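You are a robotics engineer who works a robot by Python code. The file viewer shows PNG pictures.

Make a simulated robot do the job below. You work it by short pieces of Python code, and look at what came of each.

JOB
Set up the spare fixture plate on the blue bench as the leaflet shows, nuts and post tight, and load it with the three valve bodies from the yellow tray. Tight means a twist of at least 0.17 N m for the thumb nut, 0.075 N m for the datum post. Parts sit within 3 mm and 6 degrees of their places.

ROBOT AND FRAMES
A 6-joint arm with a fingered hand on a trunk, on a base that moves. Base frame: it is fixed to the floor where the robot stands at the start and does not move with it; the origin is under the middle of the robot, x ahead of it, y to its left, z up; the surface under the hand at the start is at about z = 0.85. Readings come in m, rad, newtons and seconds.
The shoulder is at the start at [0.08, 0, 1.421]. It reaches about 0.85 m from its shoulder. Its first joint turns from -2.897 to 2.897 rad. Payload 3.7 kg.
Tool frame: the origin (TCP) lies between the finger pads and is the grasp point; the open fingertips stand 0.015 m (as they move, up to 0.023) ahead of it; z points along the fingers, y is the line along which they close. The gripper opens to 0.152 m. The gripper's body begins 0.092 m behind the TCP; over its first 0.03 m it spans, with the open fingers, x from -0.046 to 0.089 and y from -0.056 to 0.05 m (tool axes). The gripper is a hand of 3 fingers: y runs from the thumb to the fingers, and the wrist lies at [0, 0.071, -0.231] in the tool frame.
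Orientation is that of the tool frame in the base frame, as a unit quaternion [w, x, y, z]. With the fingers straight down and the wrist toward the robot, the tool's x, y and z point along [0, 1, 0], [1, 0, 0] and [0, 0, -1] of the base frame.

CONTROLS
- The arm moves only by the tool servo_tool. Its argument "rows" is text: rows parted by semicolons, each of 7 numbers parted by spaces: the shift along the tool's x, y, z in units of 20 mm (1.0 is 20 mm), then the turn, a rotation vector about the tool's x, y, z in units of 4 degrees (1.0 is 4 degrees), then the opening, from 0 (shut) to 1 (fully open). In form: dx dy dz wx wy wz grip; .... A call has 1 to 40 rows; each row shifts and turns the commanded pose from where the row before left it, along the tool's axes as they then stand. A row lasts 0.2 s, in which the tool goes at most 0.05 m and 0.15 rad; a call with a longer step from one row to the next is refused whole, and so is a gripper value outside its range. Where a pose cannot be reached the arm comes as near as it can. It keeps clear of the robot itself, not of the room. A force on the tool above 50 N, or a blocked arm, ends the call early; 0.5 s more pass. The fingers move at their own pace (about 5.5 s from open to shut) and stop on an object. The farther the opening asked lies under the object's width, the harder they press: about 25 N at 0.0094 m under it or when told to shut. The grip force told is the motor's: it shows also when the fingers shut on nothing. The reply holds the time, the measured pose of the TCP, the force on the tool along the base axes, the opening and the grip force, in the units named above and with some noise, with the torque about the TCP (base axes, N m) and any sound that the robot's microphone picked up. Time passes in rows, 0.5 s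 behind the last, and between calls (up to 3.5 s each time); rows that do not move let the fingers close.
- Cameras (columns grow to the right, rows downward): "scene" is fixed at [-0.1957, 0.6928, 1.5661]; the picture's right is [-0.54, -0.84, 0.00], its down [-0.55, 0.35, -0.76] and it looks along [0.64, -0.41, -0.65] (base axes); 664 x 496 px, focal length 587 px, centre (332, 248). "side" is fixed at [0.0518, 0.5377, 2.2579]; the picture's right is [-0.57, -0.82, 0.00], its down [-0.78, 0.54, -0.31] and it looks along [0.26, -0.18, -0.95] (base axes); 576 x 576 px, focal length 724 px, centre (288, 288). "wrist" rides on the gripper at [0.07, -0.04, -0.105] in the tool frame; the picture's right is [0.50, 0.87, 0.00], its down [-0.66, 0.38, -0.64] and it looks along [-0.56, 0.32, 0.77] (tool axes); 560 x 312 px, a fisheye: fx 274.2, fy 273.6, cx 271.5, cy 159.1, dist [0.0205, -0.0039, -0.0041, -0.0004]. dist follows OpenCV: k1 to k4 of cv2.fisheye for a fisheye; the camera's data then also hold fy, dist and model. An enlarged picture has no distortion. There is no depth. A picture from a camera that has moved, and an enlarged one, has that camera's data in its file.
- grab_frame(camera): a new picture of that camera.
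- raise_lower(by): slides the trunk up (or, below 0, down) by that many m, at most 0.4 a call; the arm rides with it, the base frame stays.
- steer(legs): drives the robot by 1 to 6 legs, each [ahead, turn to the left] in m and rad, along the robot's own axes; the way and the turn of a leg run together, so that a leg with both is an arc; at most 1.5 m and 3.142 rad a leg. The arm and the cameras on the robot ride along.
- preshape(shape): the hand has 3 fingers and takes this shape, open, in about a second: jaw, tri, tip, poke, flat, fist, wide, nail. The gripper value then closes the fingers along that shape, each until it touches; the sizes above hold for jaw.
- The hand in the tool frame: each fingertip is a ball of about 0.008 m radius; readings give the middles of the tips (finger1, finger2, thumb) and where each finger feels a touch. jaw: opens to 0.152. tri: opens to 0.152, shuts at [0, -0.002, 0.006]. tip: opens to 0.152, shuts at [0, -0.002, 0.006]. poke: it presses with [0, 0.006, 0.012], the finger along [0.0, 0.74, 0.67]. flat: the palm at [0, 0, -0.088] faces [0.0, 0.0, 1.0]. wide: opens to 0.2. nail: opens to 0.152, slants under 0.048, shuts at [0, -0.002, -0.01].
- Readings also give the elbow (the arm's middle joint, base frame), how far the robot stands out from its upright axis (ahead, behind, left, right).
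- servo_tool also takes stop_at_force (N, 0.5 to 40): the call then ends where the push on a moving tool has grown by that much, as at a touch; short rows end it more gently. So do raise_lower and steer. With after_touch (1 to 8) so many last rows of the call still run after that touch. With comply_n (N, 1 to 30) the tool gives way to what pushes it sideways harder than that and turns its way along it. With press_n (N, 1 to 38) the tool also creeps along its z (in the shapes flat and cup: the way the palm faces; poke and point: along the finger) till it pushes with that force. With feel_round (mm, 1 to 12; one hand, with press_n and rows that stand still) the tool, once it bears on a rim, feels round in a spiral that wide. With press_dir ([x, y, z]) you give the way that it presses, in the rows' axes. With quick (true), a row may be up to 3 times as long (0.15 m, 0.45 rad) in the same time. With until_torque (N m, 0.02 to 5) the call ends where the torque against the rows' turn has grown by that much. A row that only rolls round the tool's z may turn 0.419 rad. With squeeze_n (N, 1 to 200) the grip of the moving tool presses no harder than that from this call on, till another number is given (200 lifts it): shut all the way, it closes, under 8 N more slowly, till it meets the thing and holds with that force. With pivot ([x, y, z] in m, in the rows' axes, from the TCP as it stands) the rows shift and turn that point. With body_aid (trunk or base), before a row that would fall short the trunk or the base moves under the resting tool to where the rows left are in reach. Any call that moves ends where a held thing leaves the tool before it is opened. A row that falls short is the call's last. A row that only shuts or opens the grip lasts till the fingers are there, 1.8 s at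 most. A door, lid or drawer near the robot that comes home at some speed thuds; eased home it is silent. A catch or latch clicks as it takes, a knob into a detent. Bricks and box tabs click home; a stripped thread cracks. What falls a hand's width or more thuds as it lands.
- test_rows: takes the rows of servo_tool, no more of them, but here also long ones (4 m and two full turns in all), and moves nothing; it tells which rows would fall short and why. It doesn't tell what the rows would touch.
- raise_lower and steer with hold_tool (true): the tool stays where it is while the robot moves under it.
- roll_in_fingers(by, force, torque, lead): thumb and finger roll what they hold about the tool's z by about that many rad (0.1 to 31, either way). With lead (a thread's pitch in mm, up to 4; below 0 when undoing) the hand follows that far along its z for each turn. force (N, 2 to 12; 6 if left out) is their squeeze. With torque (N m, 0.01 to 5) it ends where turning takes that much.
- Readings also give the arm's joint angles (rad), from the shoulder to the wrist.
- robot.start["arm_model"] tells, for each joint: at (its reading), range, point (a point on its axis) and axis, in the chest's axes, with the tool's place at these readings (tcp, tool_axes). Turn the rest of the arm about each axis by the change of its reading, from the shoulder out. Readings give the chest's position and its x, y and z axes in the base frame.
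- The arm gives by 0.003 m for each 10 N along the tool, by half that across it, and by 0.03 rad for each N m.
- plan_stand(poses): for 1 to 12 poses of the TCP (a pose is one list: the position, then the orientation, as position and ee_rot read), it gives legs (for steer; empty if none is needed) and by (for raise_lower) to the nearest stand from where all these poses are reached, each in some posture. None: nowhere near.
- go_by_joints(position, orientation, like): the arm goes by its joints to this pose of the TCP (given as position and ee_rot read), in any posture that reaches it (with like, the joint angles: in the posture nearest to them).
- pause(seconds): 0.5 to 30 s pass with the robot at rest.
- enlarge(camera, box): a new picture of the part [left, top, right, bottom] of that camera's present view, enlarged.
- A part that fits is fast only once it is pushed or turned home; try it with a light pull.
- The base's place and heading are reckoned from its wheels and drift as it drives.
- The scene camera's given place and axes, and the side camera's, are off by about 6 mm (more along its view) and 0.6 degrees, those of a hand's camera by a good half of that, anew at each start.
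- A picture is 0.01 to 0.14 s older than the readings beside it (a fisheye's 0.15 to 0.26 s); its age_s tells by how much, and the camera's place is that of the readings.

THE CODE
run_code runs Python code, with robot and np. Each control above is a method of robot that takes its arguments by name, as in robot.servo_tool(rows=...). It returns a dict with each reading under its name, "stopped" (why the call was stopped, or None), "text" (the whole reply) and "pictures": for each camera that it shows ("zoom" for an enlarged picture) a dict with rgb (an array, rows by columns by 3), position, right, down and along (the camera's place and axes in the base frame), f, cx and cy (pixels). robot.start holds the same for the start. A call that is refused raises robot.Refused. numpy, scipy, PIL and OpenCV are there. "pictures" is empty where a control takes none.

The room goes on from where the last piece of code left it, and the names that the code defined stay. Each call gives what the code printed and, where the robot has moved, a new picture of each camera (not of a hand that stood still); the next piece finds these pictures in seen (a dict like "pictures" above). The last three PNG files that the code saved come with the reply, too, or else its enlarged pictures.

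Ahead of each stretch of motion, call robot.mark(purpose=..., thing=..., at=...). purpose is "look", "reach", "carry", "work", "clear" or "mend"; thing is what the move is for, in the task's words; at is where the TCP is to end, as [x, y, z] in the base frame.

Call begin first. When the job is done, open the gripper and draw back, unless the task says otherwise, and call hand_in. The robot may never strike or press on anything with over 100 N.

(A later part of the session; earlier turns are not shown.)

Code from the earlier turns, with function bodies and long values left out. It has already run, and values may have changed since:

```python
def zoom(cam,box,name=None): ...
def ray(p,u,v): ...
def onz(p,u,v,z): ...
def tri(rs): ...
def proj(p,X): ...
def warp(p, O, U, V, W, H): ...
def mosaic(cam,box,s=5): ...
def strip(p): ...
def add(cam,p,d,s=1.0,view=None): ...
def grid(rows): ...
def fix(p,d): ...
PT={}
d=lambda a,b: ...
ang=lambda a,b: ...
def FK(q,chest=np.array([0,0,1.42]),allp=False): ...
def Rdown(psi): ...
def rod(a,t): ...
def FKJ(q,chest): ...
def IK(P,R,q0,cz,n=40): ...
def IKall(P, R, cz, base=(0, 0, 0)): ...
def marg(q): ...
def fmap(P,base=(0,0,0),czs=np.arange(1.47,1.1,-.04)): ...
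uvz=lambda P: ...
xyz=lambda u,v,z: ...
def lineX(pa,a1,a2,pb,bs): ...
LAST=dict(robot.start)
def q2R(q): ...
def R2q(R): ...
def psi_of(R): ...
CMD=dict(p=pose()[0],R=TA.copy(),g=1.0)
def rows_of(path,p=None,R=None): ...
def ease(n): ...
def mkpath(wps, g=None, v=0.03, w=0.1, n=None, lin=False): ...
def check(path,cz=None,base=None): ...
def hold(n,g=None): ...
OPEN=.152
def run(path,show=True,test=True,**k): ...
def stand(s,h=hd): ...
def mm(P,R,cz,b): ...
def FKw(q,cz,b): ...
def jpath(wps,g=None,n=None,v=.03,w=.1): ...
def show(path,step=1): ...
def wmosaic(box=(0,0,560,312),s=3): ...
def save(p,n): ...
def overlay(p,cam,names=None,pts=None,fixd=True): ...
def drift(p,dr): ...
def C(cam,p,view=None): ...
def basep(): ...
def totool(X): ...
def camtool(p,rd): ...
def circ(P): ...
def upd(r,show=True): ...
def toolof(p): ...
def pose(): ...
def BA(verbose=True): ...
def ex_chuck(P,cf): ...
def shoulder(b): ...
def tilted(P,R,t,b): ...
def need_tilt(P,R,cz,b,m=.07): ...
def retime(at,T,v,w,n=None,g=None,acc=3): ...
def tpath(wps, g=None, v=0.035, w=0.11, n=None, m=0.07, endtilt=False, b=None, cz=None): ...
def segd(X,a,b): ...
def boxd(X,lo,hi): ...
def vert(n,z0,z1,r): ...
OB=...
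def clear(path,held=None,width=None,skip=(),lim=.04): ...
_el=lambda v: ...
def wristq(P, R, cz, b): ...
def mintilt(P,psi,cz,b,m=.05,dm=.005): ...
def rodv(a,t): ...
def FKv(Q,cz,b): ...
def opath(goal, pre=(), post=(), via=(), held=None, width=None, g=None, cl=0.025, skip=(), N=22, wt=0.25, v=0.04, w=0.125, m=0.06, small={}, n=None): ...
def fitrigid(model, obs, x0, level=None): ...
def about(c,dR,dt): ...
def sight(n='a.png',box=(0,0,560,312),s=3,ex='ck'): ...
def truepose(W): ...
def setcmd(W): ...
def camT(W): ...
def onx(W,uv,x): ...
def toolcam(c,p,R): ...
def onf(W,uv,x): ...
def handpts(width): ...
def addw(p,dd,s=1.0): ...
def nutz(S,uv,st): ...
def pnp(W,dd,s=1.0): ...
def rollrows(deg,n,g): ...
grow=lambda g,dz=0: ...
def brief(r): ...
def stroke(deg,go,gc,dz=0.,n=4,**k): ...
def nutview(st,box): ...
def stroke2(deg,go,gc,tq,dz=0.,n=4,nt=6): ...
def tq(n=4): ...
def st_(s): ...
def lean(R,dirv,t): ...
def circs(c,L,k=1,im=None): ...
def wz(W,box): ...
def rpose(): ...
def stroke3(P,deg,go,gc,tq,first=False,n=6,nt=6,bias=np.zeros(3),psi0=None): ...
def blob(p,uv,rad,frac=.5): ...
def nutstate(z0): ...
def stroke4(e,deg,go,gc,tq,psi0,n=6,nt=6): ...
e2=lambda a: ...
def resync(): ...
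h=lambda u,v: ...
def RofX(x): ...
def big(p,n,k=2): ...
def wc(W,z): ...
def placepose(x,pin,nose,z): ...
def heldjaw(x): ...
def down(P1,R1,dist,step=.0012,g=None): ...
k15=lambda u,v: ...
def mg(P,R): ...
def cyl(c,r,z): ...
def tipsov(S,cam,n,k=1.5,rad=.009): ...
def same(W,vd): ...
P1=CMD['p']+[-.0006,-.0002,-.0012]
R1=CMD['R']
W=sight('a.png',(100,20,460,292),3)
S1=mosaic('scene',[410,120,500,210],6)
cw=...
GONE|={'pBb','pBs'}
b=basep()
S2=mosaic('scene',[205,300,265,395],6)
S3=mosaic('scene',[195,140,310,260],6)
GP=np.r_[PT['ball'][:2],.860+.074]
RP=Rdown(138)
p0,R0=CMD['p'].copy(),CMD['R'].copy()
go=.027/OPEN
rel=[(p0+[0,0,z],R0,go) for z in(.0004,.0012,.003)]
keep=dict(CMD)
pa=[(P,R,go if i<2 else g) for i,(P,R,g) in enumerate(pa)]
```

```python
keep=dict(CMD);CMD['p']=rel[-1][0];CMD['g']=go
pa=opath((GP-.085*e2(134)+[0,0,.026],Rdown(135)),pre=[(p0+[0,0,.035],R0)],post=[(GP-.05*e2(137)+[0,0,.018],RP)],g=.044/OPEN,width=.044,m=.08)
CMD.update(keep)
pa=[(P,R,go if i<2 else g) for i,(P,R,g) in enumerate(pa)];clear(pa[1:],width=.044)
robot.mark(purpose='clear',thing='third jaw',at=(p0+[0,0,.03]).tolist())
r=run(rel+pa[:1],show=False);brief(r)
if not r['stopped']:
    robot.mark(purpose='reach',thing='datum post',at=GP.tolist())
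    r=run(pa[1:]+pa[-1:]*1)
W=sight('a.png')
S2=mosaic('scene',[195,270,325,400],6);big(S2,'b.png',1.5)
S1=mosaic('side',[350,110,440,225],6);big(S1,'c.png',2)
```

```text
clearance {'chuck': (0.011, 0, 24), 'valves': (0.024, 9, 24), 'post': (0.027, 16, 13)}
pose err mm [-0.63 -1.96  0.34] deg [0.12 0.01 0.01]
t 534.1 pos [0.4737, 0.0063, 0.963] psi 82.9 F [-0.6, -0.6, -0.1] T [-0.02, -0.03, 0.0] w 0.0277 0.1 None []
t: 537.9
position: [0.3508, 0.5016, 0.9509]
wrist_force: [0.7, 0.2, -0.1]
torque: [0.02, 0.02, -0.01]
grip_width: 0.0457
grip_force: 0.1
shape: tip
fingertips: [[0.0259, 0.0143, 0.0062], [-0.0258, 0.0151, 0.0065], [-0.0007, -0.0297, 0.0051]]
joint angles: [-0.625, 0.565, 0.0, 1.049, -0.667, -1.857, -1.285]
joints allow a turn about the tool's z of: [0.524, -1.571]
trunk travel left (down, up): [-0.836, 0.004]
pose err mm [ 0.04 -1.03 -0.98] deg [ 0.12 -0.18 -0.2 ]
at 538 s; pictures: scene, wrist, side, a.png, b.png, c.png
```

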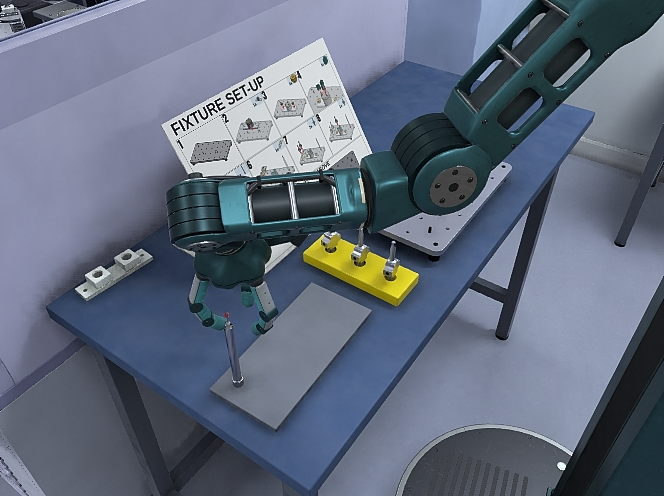

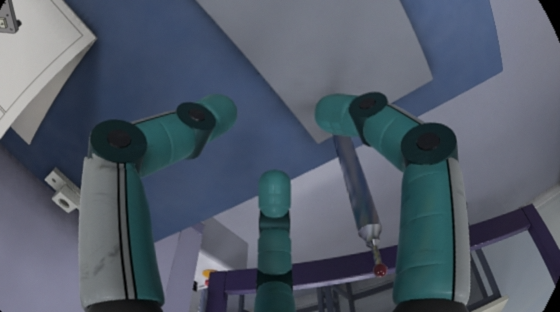

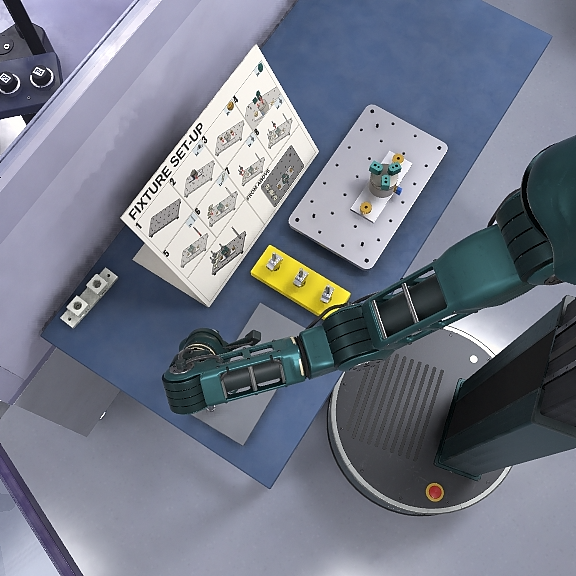

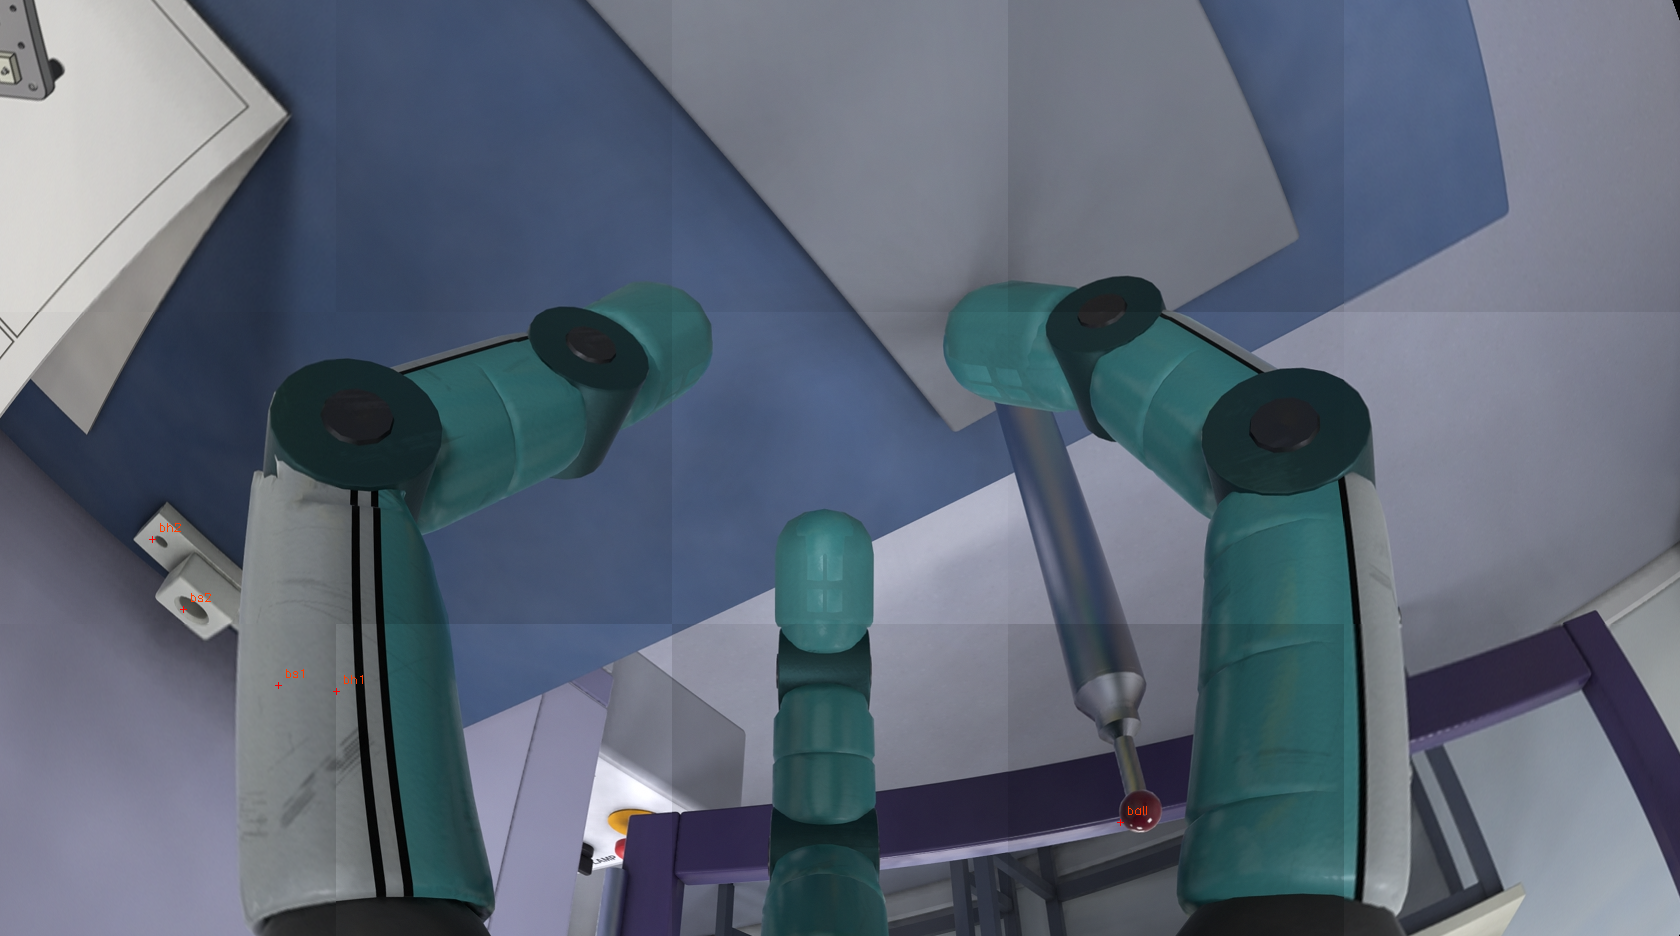

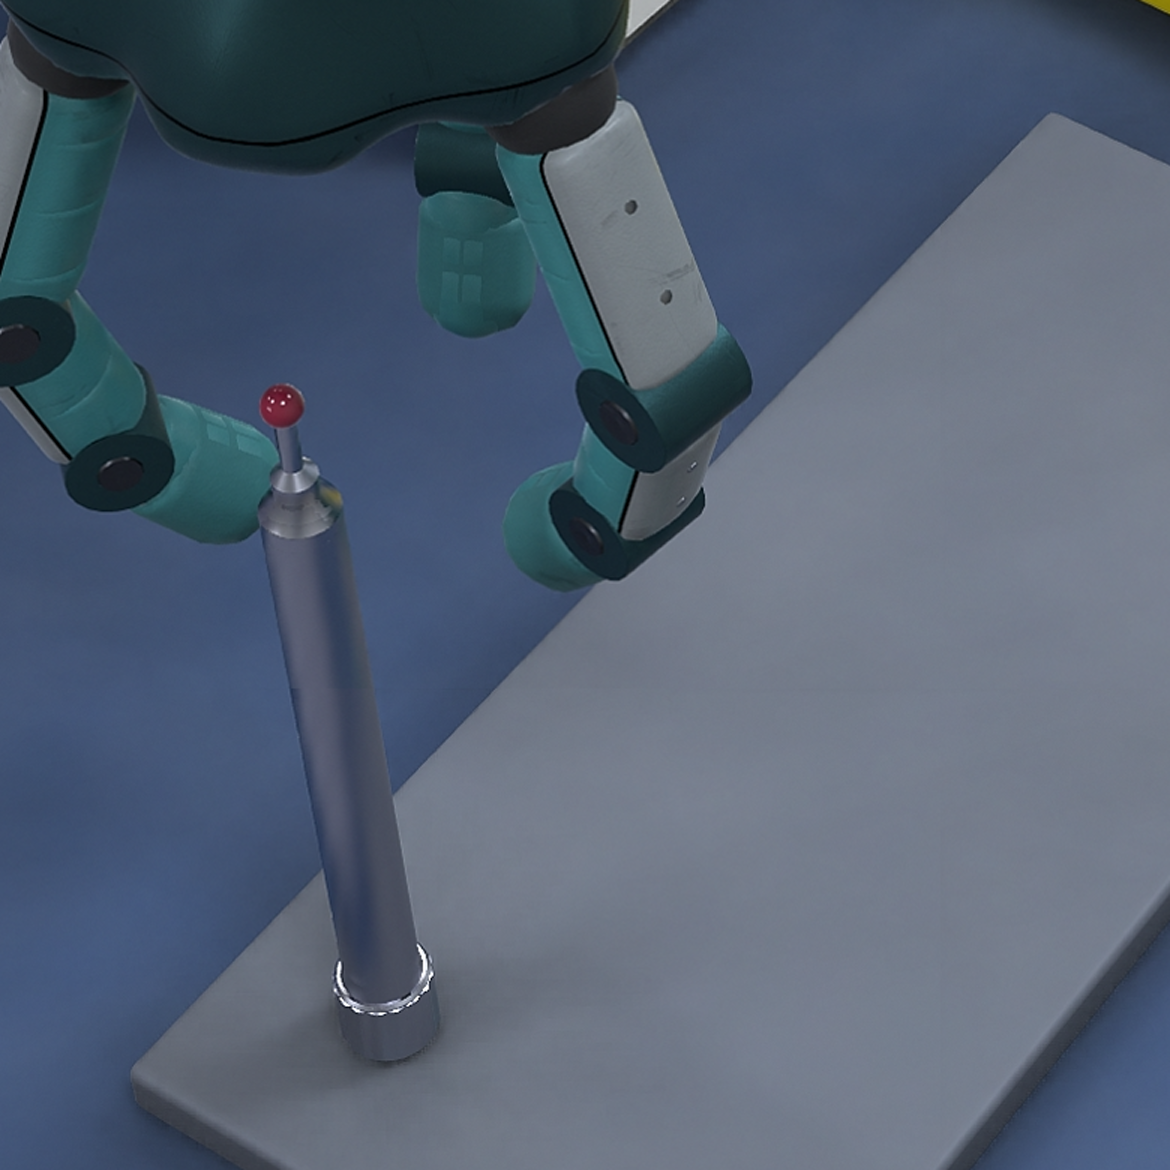

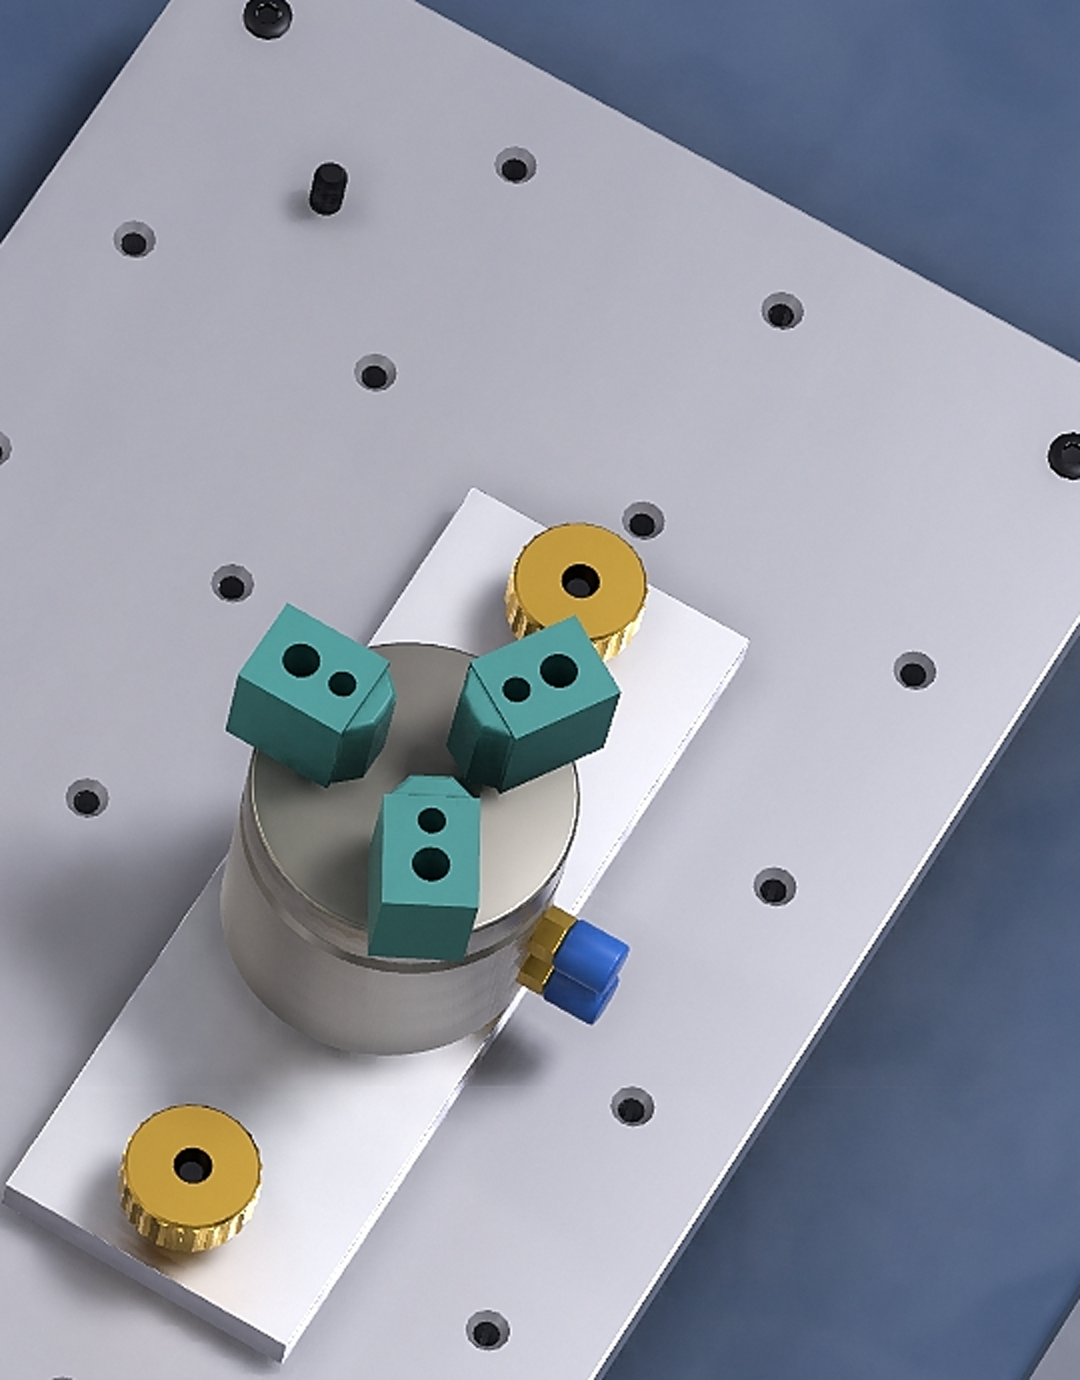

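```python
cw=pnp(W,{'ball':(1140,810),'bh2':(161,541),'bs2':(193,606)},3)
tipsov(S2,'scene','b.png')
cs=C('scene',S2);print(proj(cs,PT['ball'])*1.5,CMD['R'].T@(PT['ball']-CMD['p']))
save(circs(cw,[(np.r_[PT['ball'][:2],z],r_) for z,r_ in[(.89,.006),(.92,.006),(.95,.006),(.984,.006)]]),'a.png')
```

```text
pnp max res 2.4 vd [-0.002   0.0011 -0.0003 -0.0014 -0.0055  0.0036] tool [0.3549 0.4992 0.9521] psi 137.44 z [ 0.0053  0.003  -1.    ]
[280.7176 404.9859] [ 0.0006  0.0526 -0.0542]
at 538 s; pictures: b.png, a.png
```

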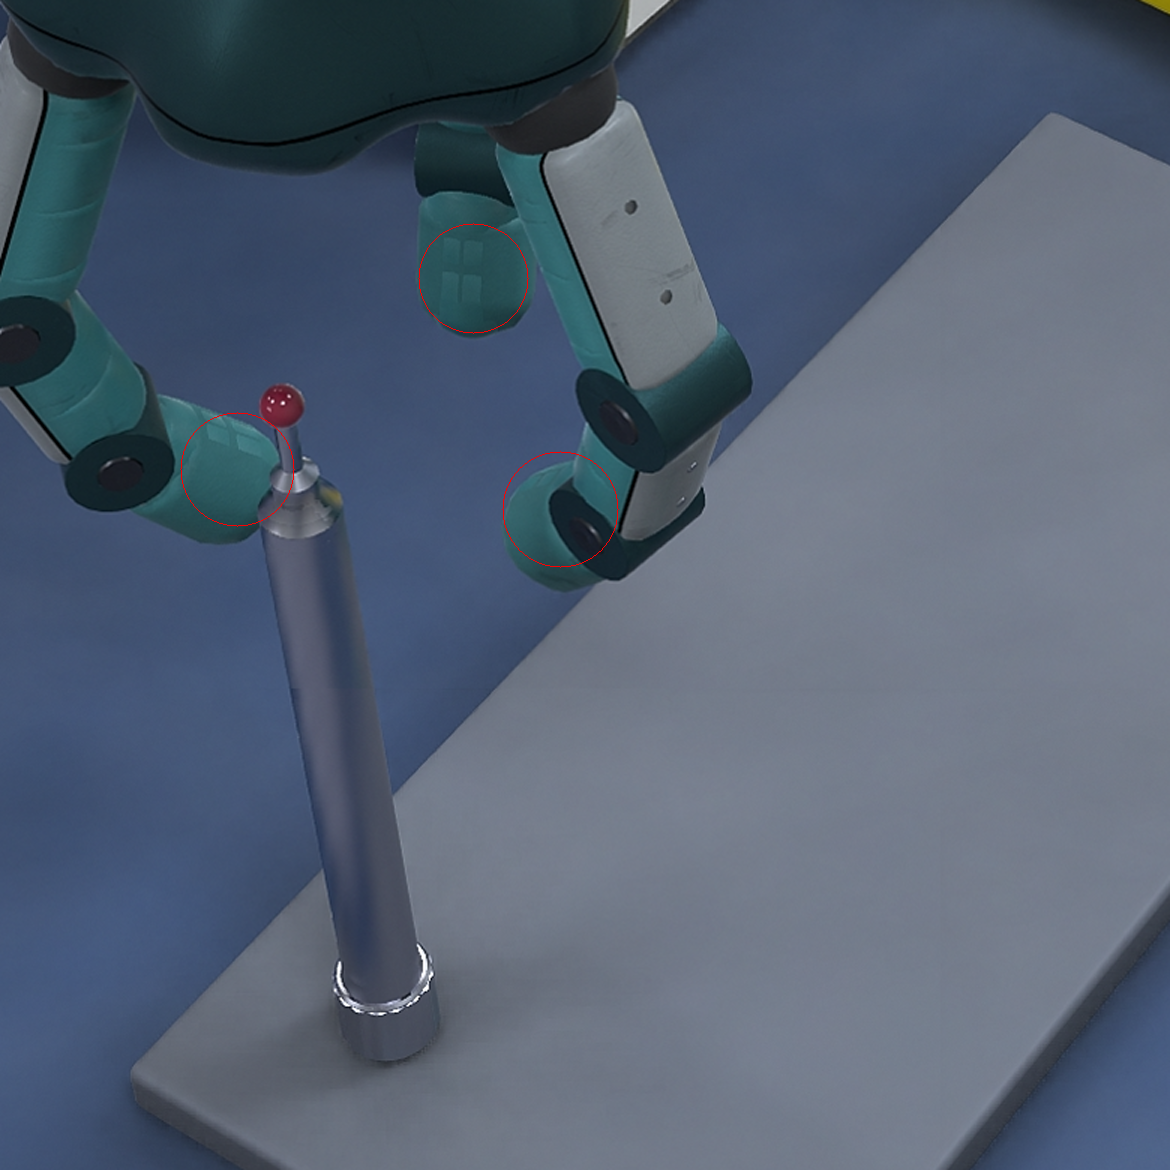

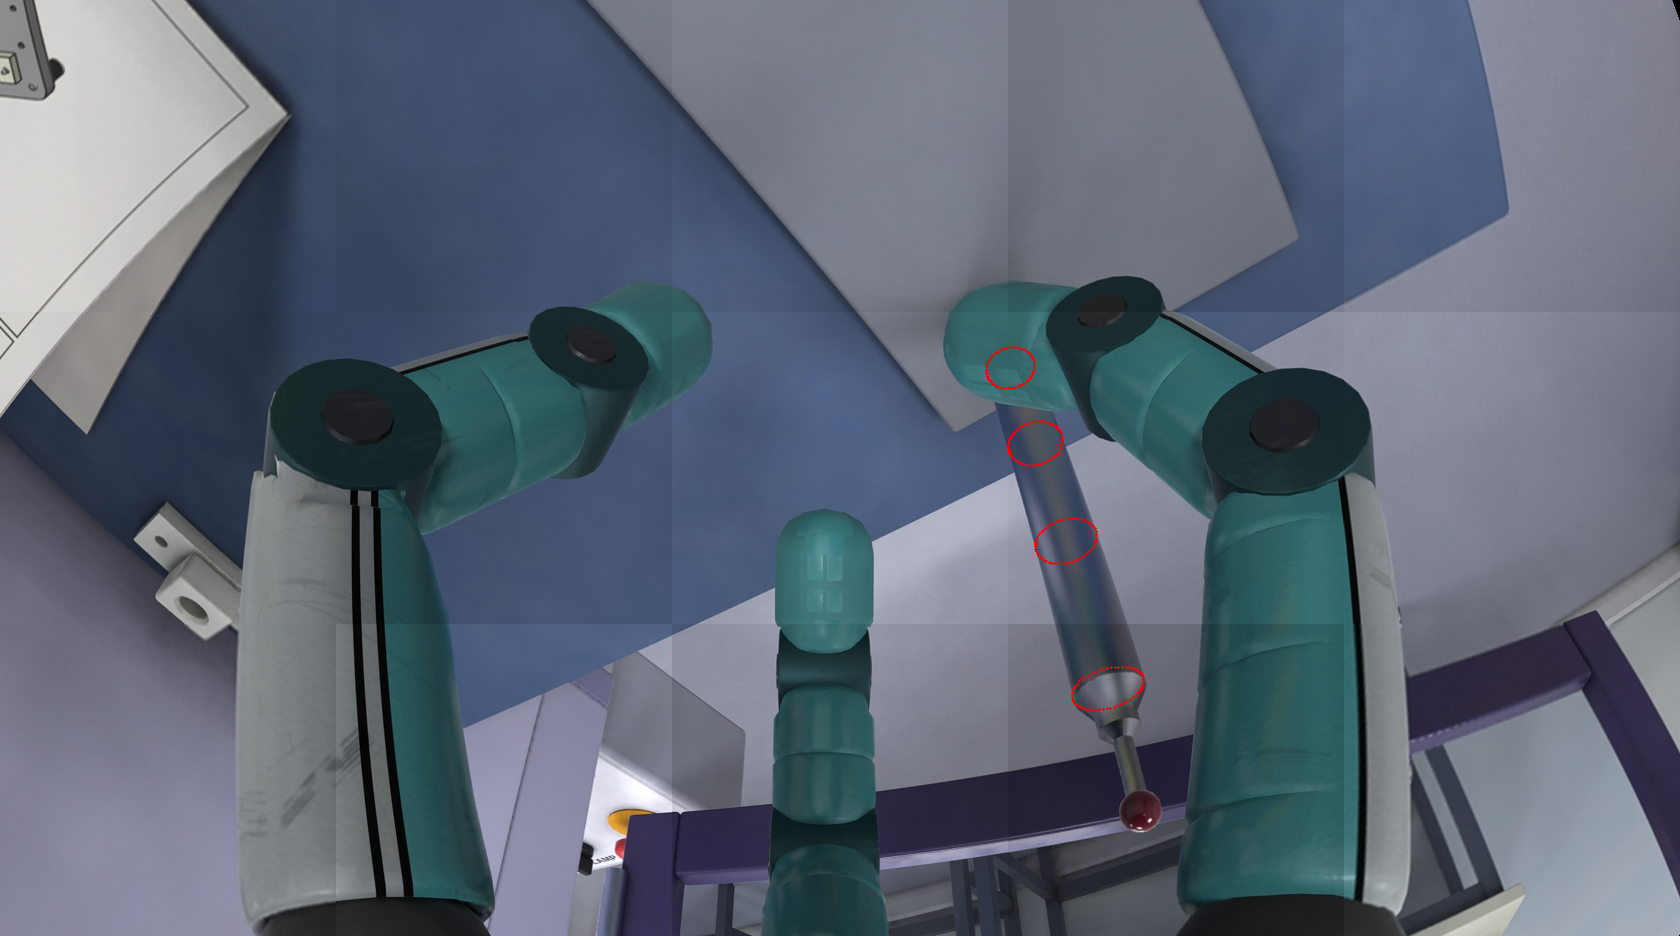

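```python
CMD['p']=CMD['p']+[-.0008,.0008,-.0005]
pa=mkpath([(GP-.025*e2(138)+[0,0,.011],RP),(GP,RP)],n=5)
pa=pa+[(GP,RP,.026/OPEN)]*2
r=run(pa)
W=sight('a.png',(100,0,460,312),3)
S2=mosaic('scene',[180,280,300,400],6);big(S2,'b.png',1.5)
```

```text
t: 540.8
position: [0.3104, 0.5354, 0.9353]
wrist_force: [0.2, -1.3, 0.2]
mean force: [-0.28, -0.33, 0.17]
torque: [-0.02, 0.04, -0.01]
grip_width: 0.0269
grip_force: 0.1
shape: tip
fingertips: [[0.0168, 0.0101, 0.0053], [-0.017, 0.0097, 0.0053], [-0.0001, -0.02, 0.0066]]
joint angles: [-0.721, 0.686, 0.0, 0.754, -0.616, -1.777, -1.11]
joints allow a turn about the tool's z of: [0.349, -1.745]
trunk travel left (down, up): [-0.836, 0.004]
pose err mm [-3.81 -0.85  0.5 ] deg [-0.44  0.33  0.33]
at 541 s; pictures: scene, wrist, side, a.png, b.png
```

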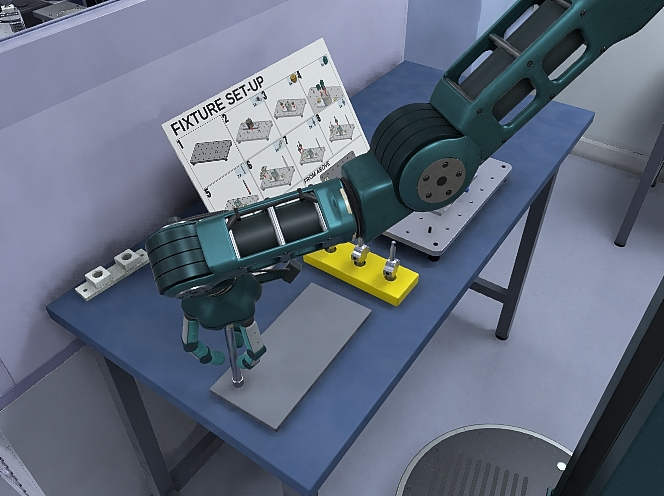

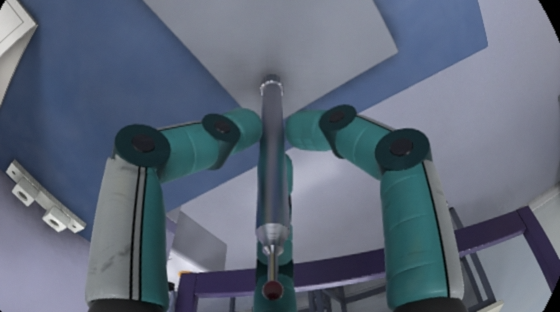

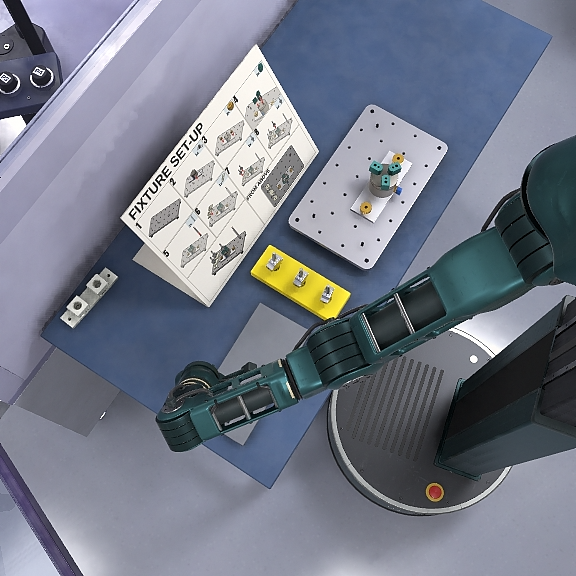

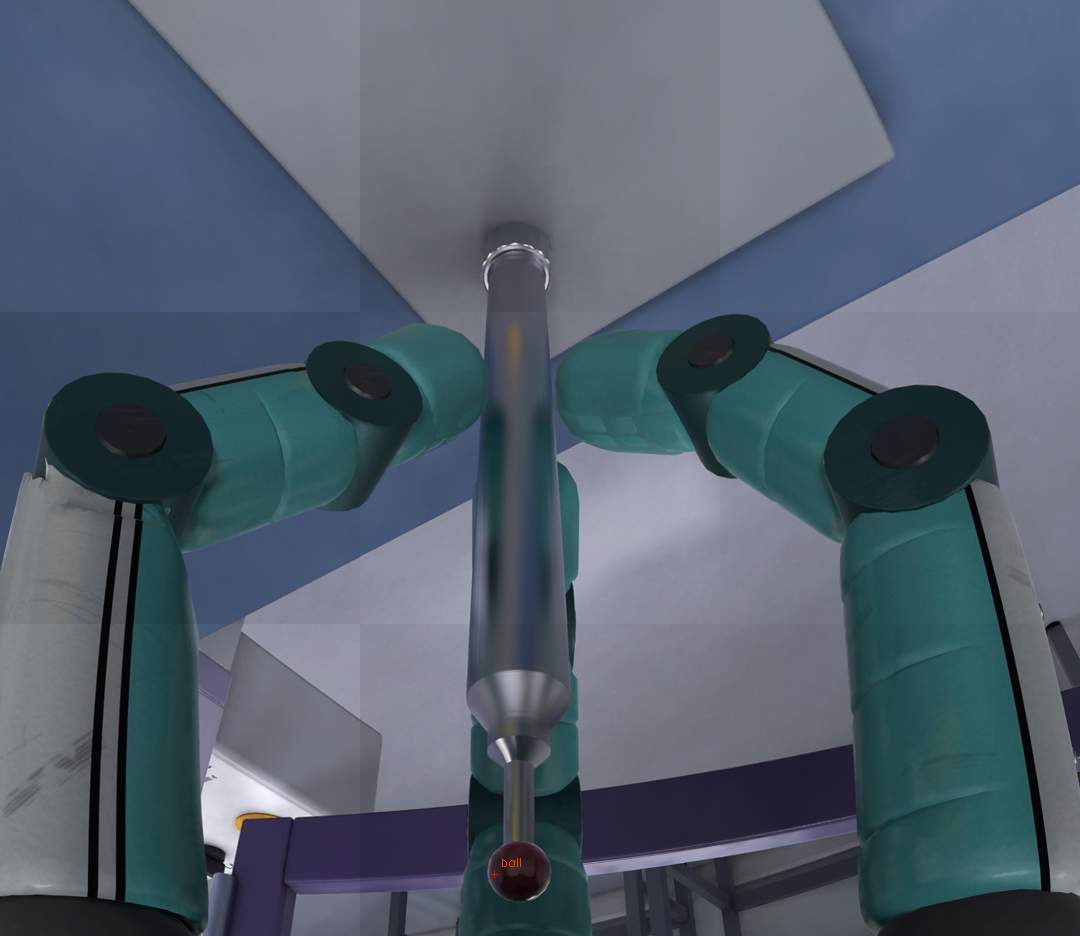

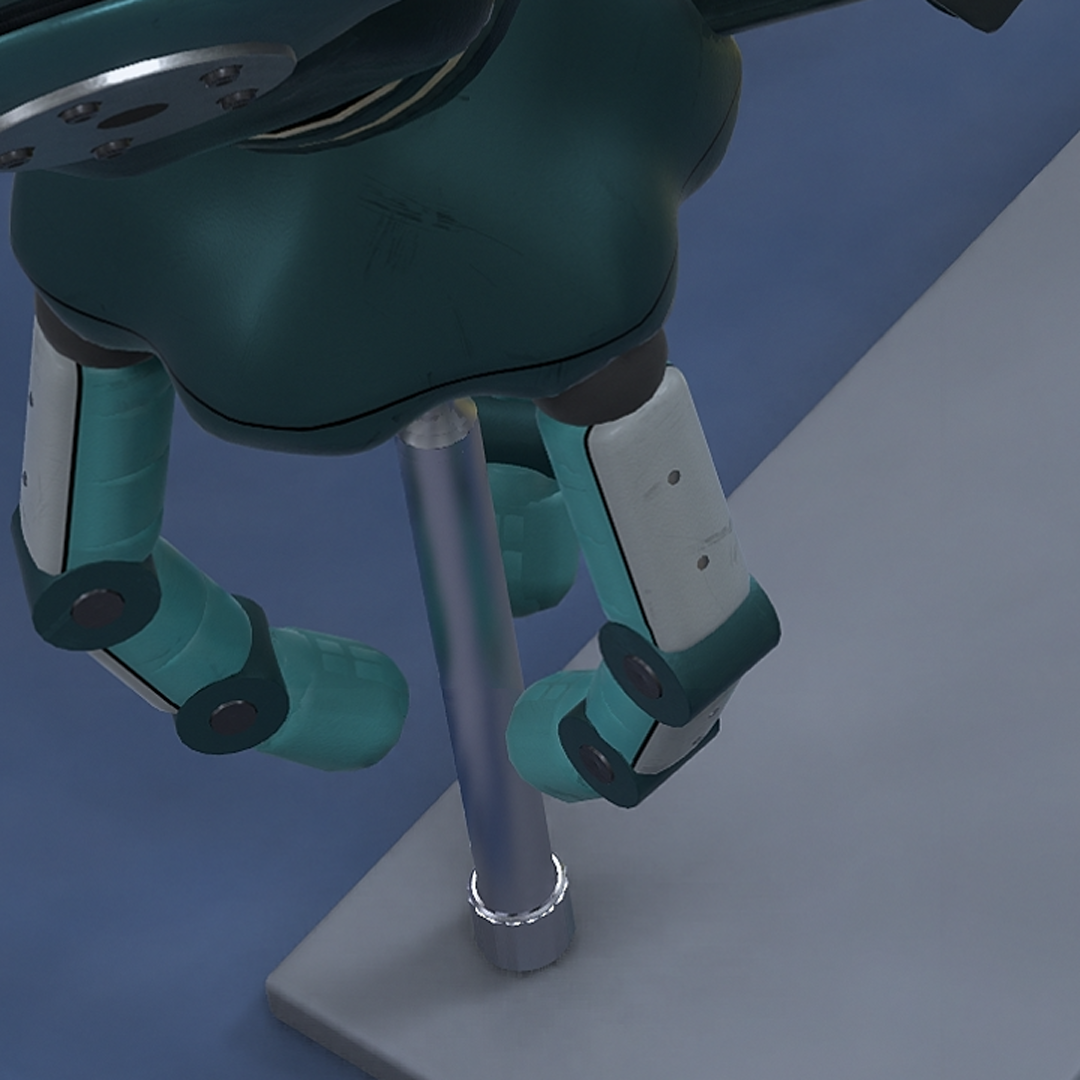

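```python
PT['pcol']=np.r_[PT['ball'][:2],.872]
cw=pnp(W,{'ball':(519,871),'pcol':(516.5,274)},3);GONE.add('pcol')
tipsov(S2,'scene','b.png')
print(CMD['R'].T@(np.r_[PT['ball'][:2],.928]-CMD['p']))
save(circs(cw,[(np.r_[PT['ball'][:2],z],r_) for z,r_ in[(.86,.0078),(.872,.0078),(.92,.006),(.95,.006),(.984,.006)]]),'a.png')
```

```text
pnp max res 0.9 vd [-0.0021  0.0005  0.0003 -0.0015 -0.0029  0.0007] tool [0.3142 0.5334 0.9347] psi 138.19 z [-0.0037 -0.0066 -1.    ]
[-0.0014 -0.0005  0.0067]
at 541 s; pictures: b.png, a.png
```

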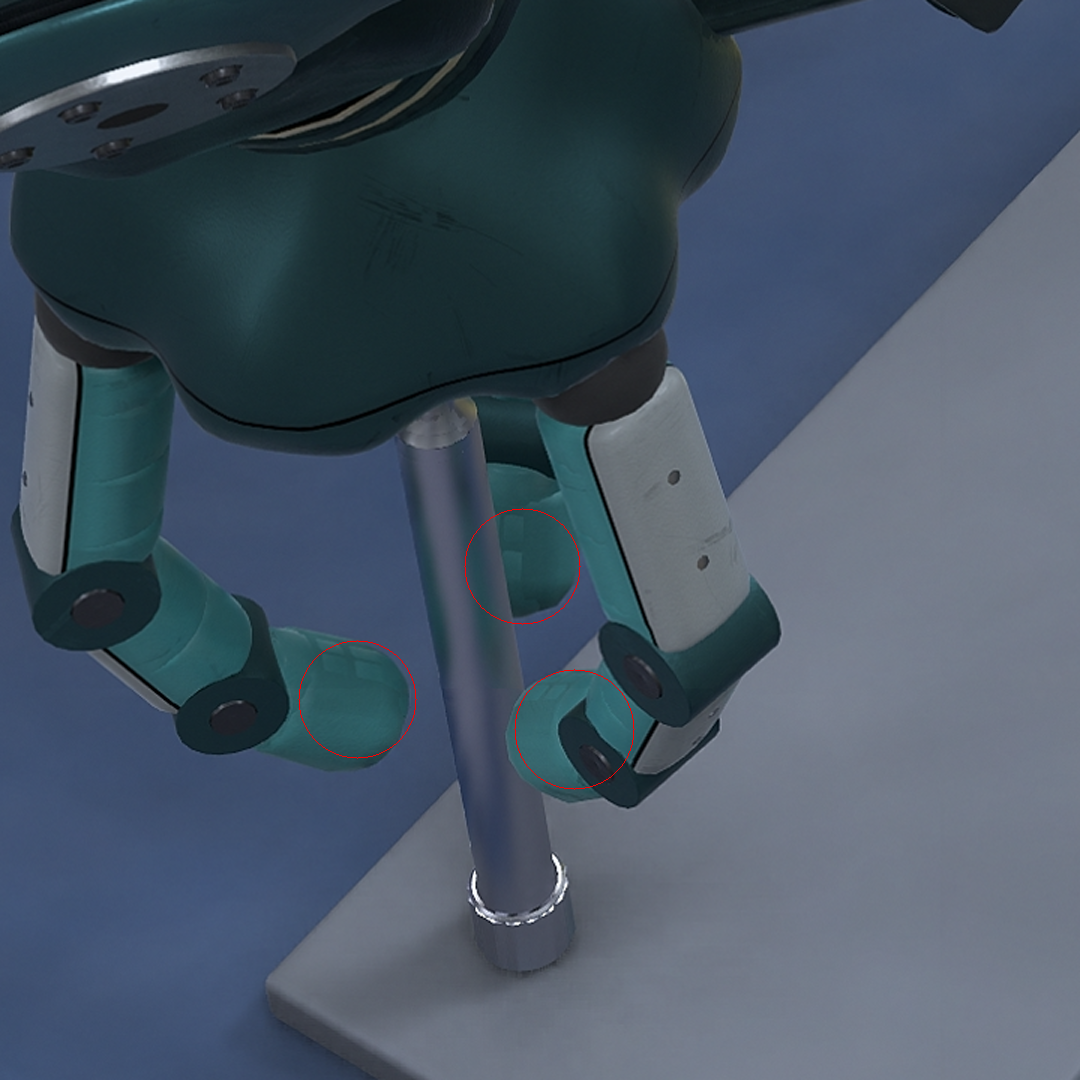

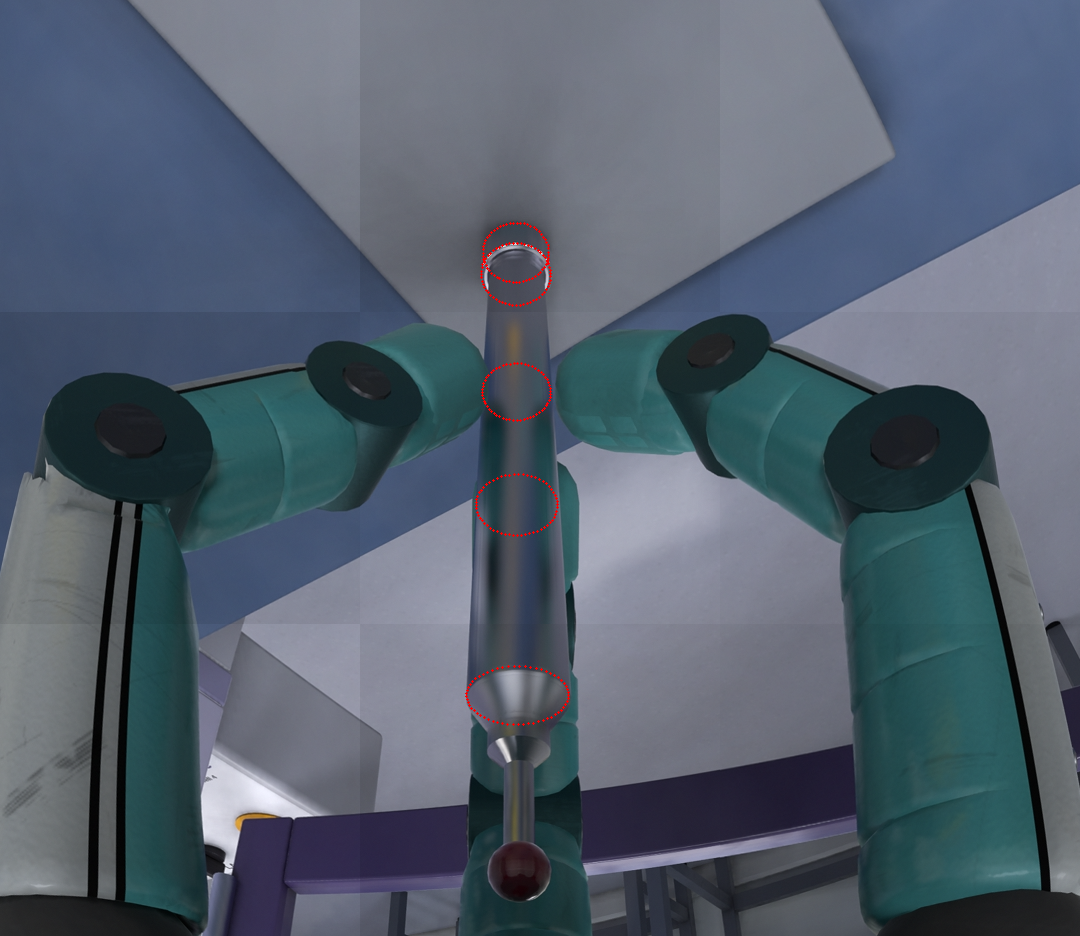

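```python
Pc=CMD['p']+CMD['R']@np.array([-.0014,-.0005,0])
r=run([(Pc,CMD['R'],.005/OPEN)]*5,squeeze_n=16)
W=sight('a.png',(100,0,460,312),3)
S2=mosaic('scene',[180,280,300,400],6);big(S2,'b.png',1.5)
```

```text
t: 542.3
position: [0.3125, 0.5372, 0.9331]
wrist_force: [-0.6, -0.3, 0.0]
mean force: [0.0, -0.07, 0.18]
torque: [0.0, 0.0, 0.01]
grip_width: 0.0162
grip_force: 16.2
shape: tip
fingertips: [[0.0104, 0.0061, 0.004], [-0.0101, 0.0066, 0.003], [0.0003, -0.0131, 0.0036]]
touch: [[0.0055, 0.0027, 0.0047], [-0.005, 0.0036, 0.0045], [0.0003, -0.0069, 0.0041]]
joint angles: [-0.719, 0.691, 0.0, 0.742, -0.616, -1.77, -1.108]
joints allow a turn about the tool's z of: [0.349, -1.745]
trunk travel left (down, up): [-0.836, 0.004]
pose err mm [-0.63 -0.75 -0.88] deg [-0.09  0.03  0.15]
at 542 s; pictures: scene, wrist, side, a.png, b.png
```

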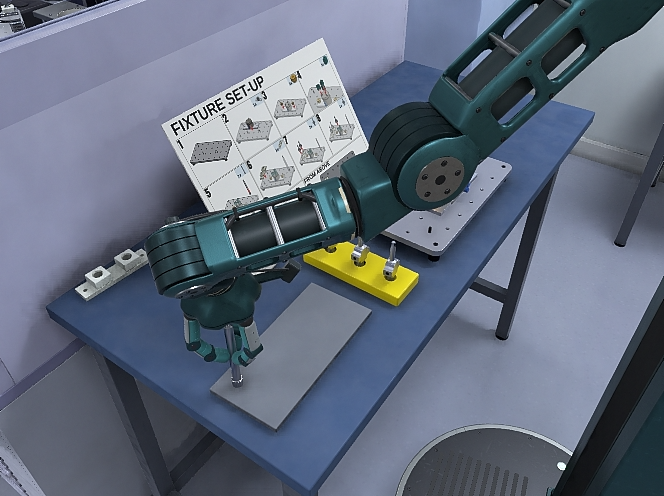

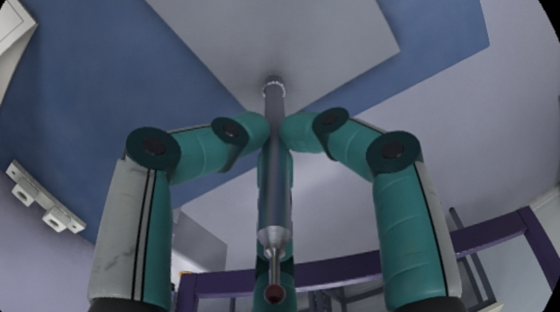

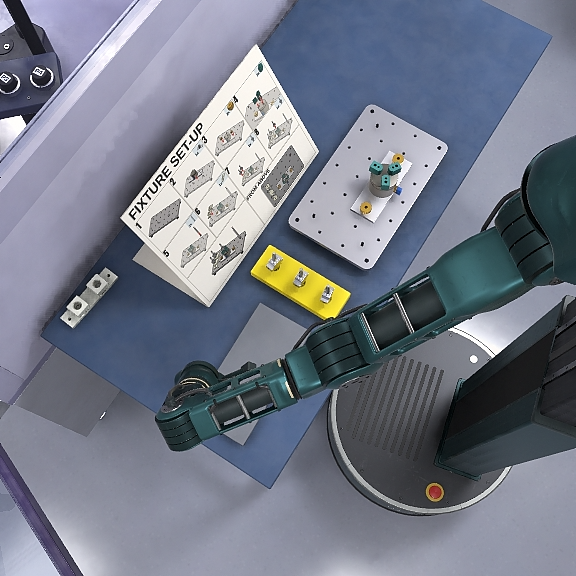

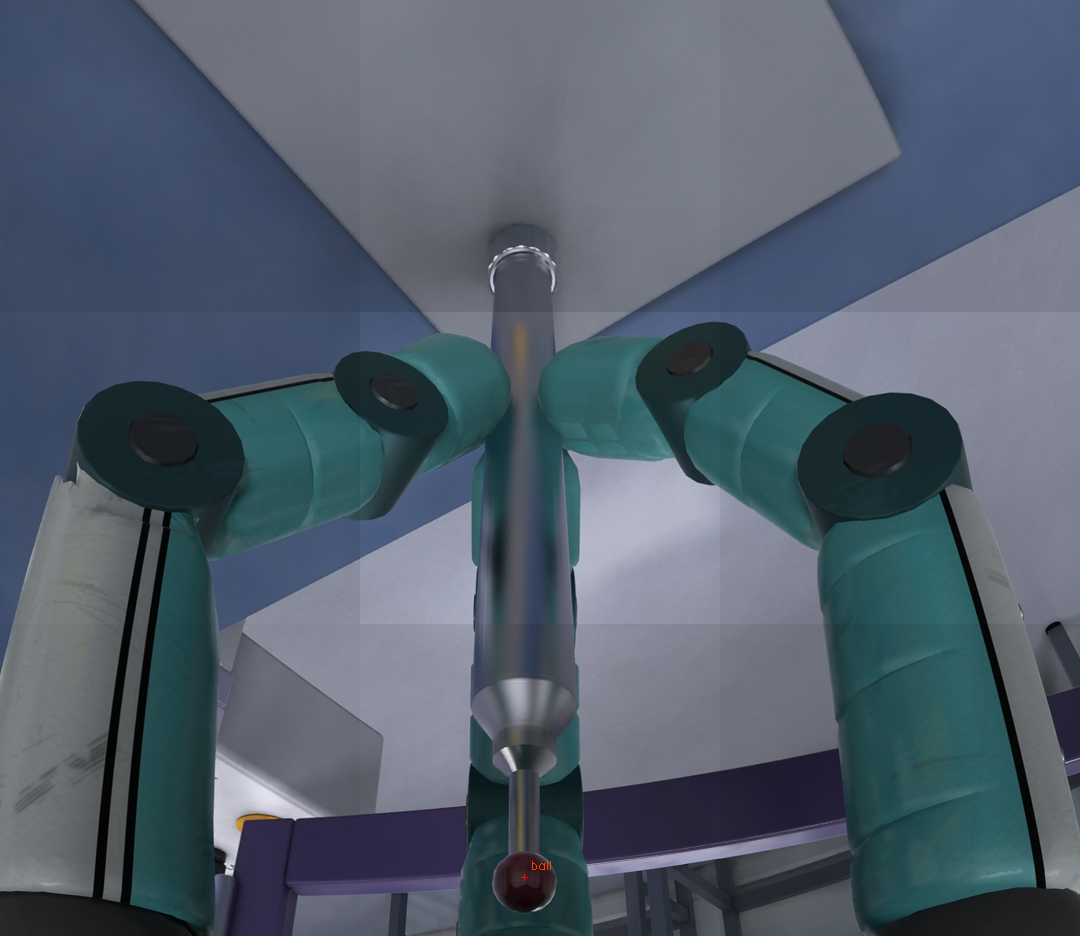

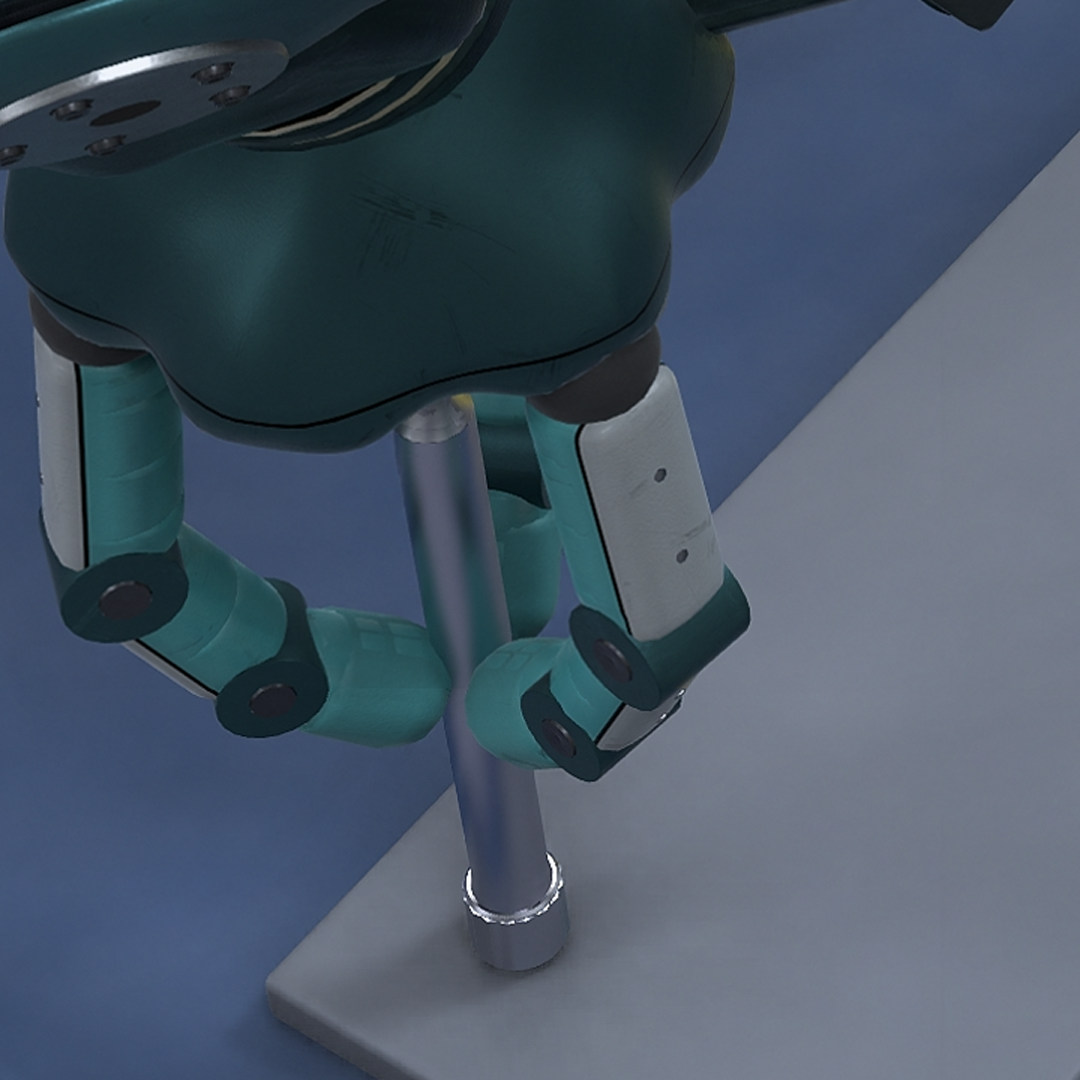

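```python
OB.pop('post');GONE.add('ball')
HP=np.array([[0,0,z,.008] for z in(.02,.035,.05,.066)])
PH=np.r_[PT['ps'][:2],.8923+.074+.005];RH=Rdown(144)
p0,R0=CMD['p'].copy(),CMD['R'].copy()
pa=opath((PH+[0,0,.02],RH),pre=[(p0+[0,0,.025],R0)],post=[(PH,RH)],via=[(xyz(.55,.07,1.05),Rdown(142))],held=HP,m=.08,wt=.5,v=.035)
show(pa);clear(pa,HP);print(robot.test_rows(rows=rows_of(pa))['text'])
```

```text
[0.495 0.374 0.942] psi 138 tilt 0 0.21
[0.495 0.374 0.96 ] psi 138 tilt 0 0.14
[0.505 0.348 0.966] psi 139 tilt 0 0.11
[0.517 0.316 0.974] psi 139 tilt 0 0.09
[0.528 0.285 0.982] psi 139 tilt 0 0.08
[0.538 0.253 0.991] psi 139 tilt 0 0.08
[0.547 0.222 1.   ] psi 139 tilt 0 0.09
[0.557 0.19  1.009] psi 139 tilt 0 0.1
[0.565 0.157 1.017] psi 139 tilt 0 0.12
[0.573 0.125 1.024] psi 139 tilt 0 0.14
[0.578 0.091 1.029] psi 139 tilt 0 0.17
[0.581 0.057 1.032] psi 139 tilt 0 0.21
[0.58  0.023 1.032] psi 139 tilt 0 0.25
[ 0.577 -0.011  1.03 ] psi 140 tilt 0 0.29
[ 0.574 -0.045  1.027] psi 140 tilt 0 0.34
[ 0.57  -0.079  1.023] psi 140 tilt 0 0.4
[ 0.565 -0.113  1.019] psi 140 tilt 0 0.46
[ 0.561 -0.147  1.014] psi 141 tilt 0 0.52
[ 0.556 -0.181  1.009] psi 141 tilt 0 0.45
[ 0.551 -0.214  1.005] psi 142 tilt 0 0.38
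[ 0.546 -0.248  1.   ] psi 142 tilt 0 0.31
[ 0.54  -0.281  0.996] psi 143 tilt 0 0.24
[ 0.535 -0.311  0.993] psi 144 tilt 0 0.17
[ 0.535 -0.315  0.978] psi 144 tilt 0 0.17
[ 0.535 -0.315  0.971] psi 144 tilt 0 0.18
clearance {'table': (0.012, 0, 44), 'valves': (0.023, 11, 44)}
every row is in reach
fingertips at the last pose, as now bent (base frame): [[0.606, -0.089, 0.965], [0.618, -0.073, 0.966], [0.627, -0.092, 0.965]]
at 542 s; pictures: scene, wrist, side
```

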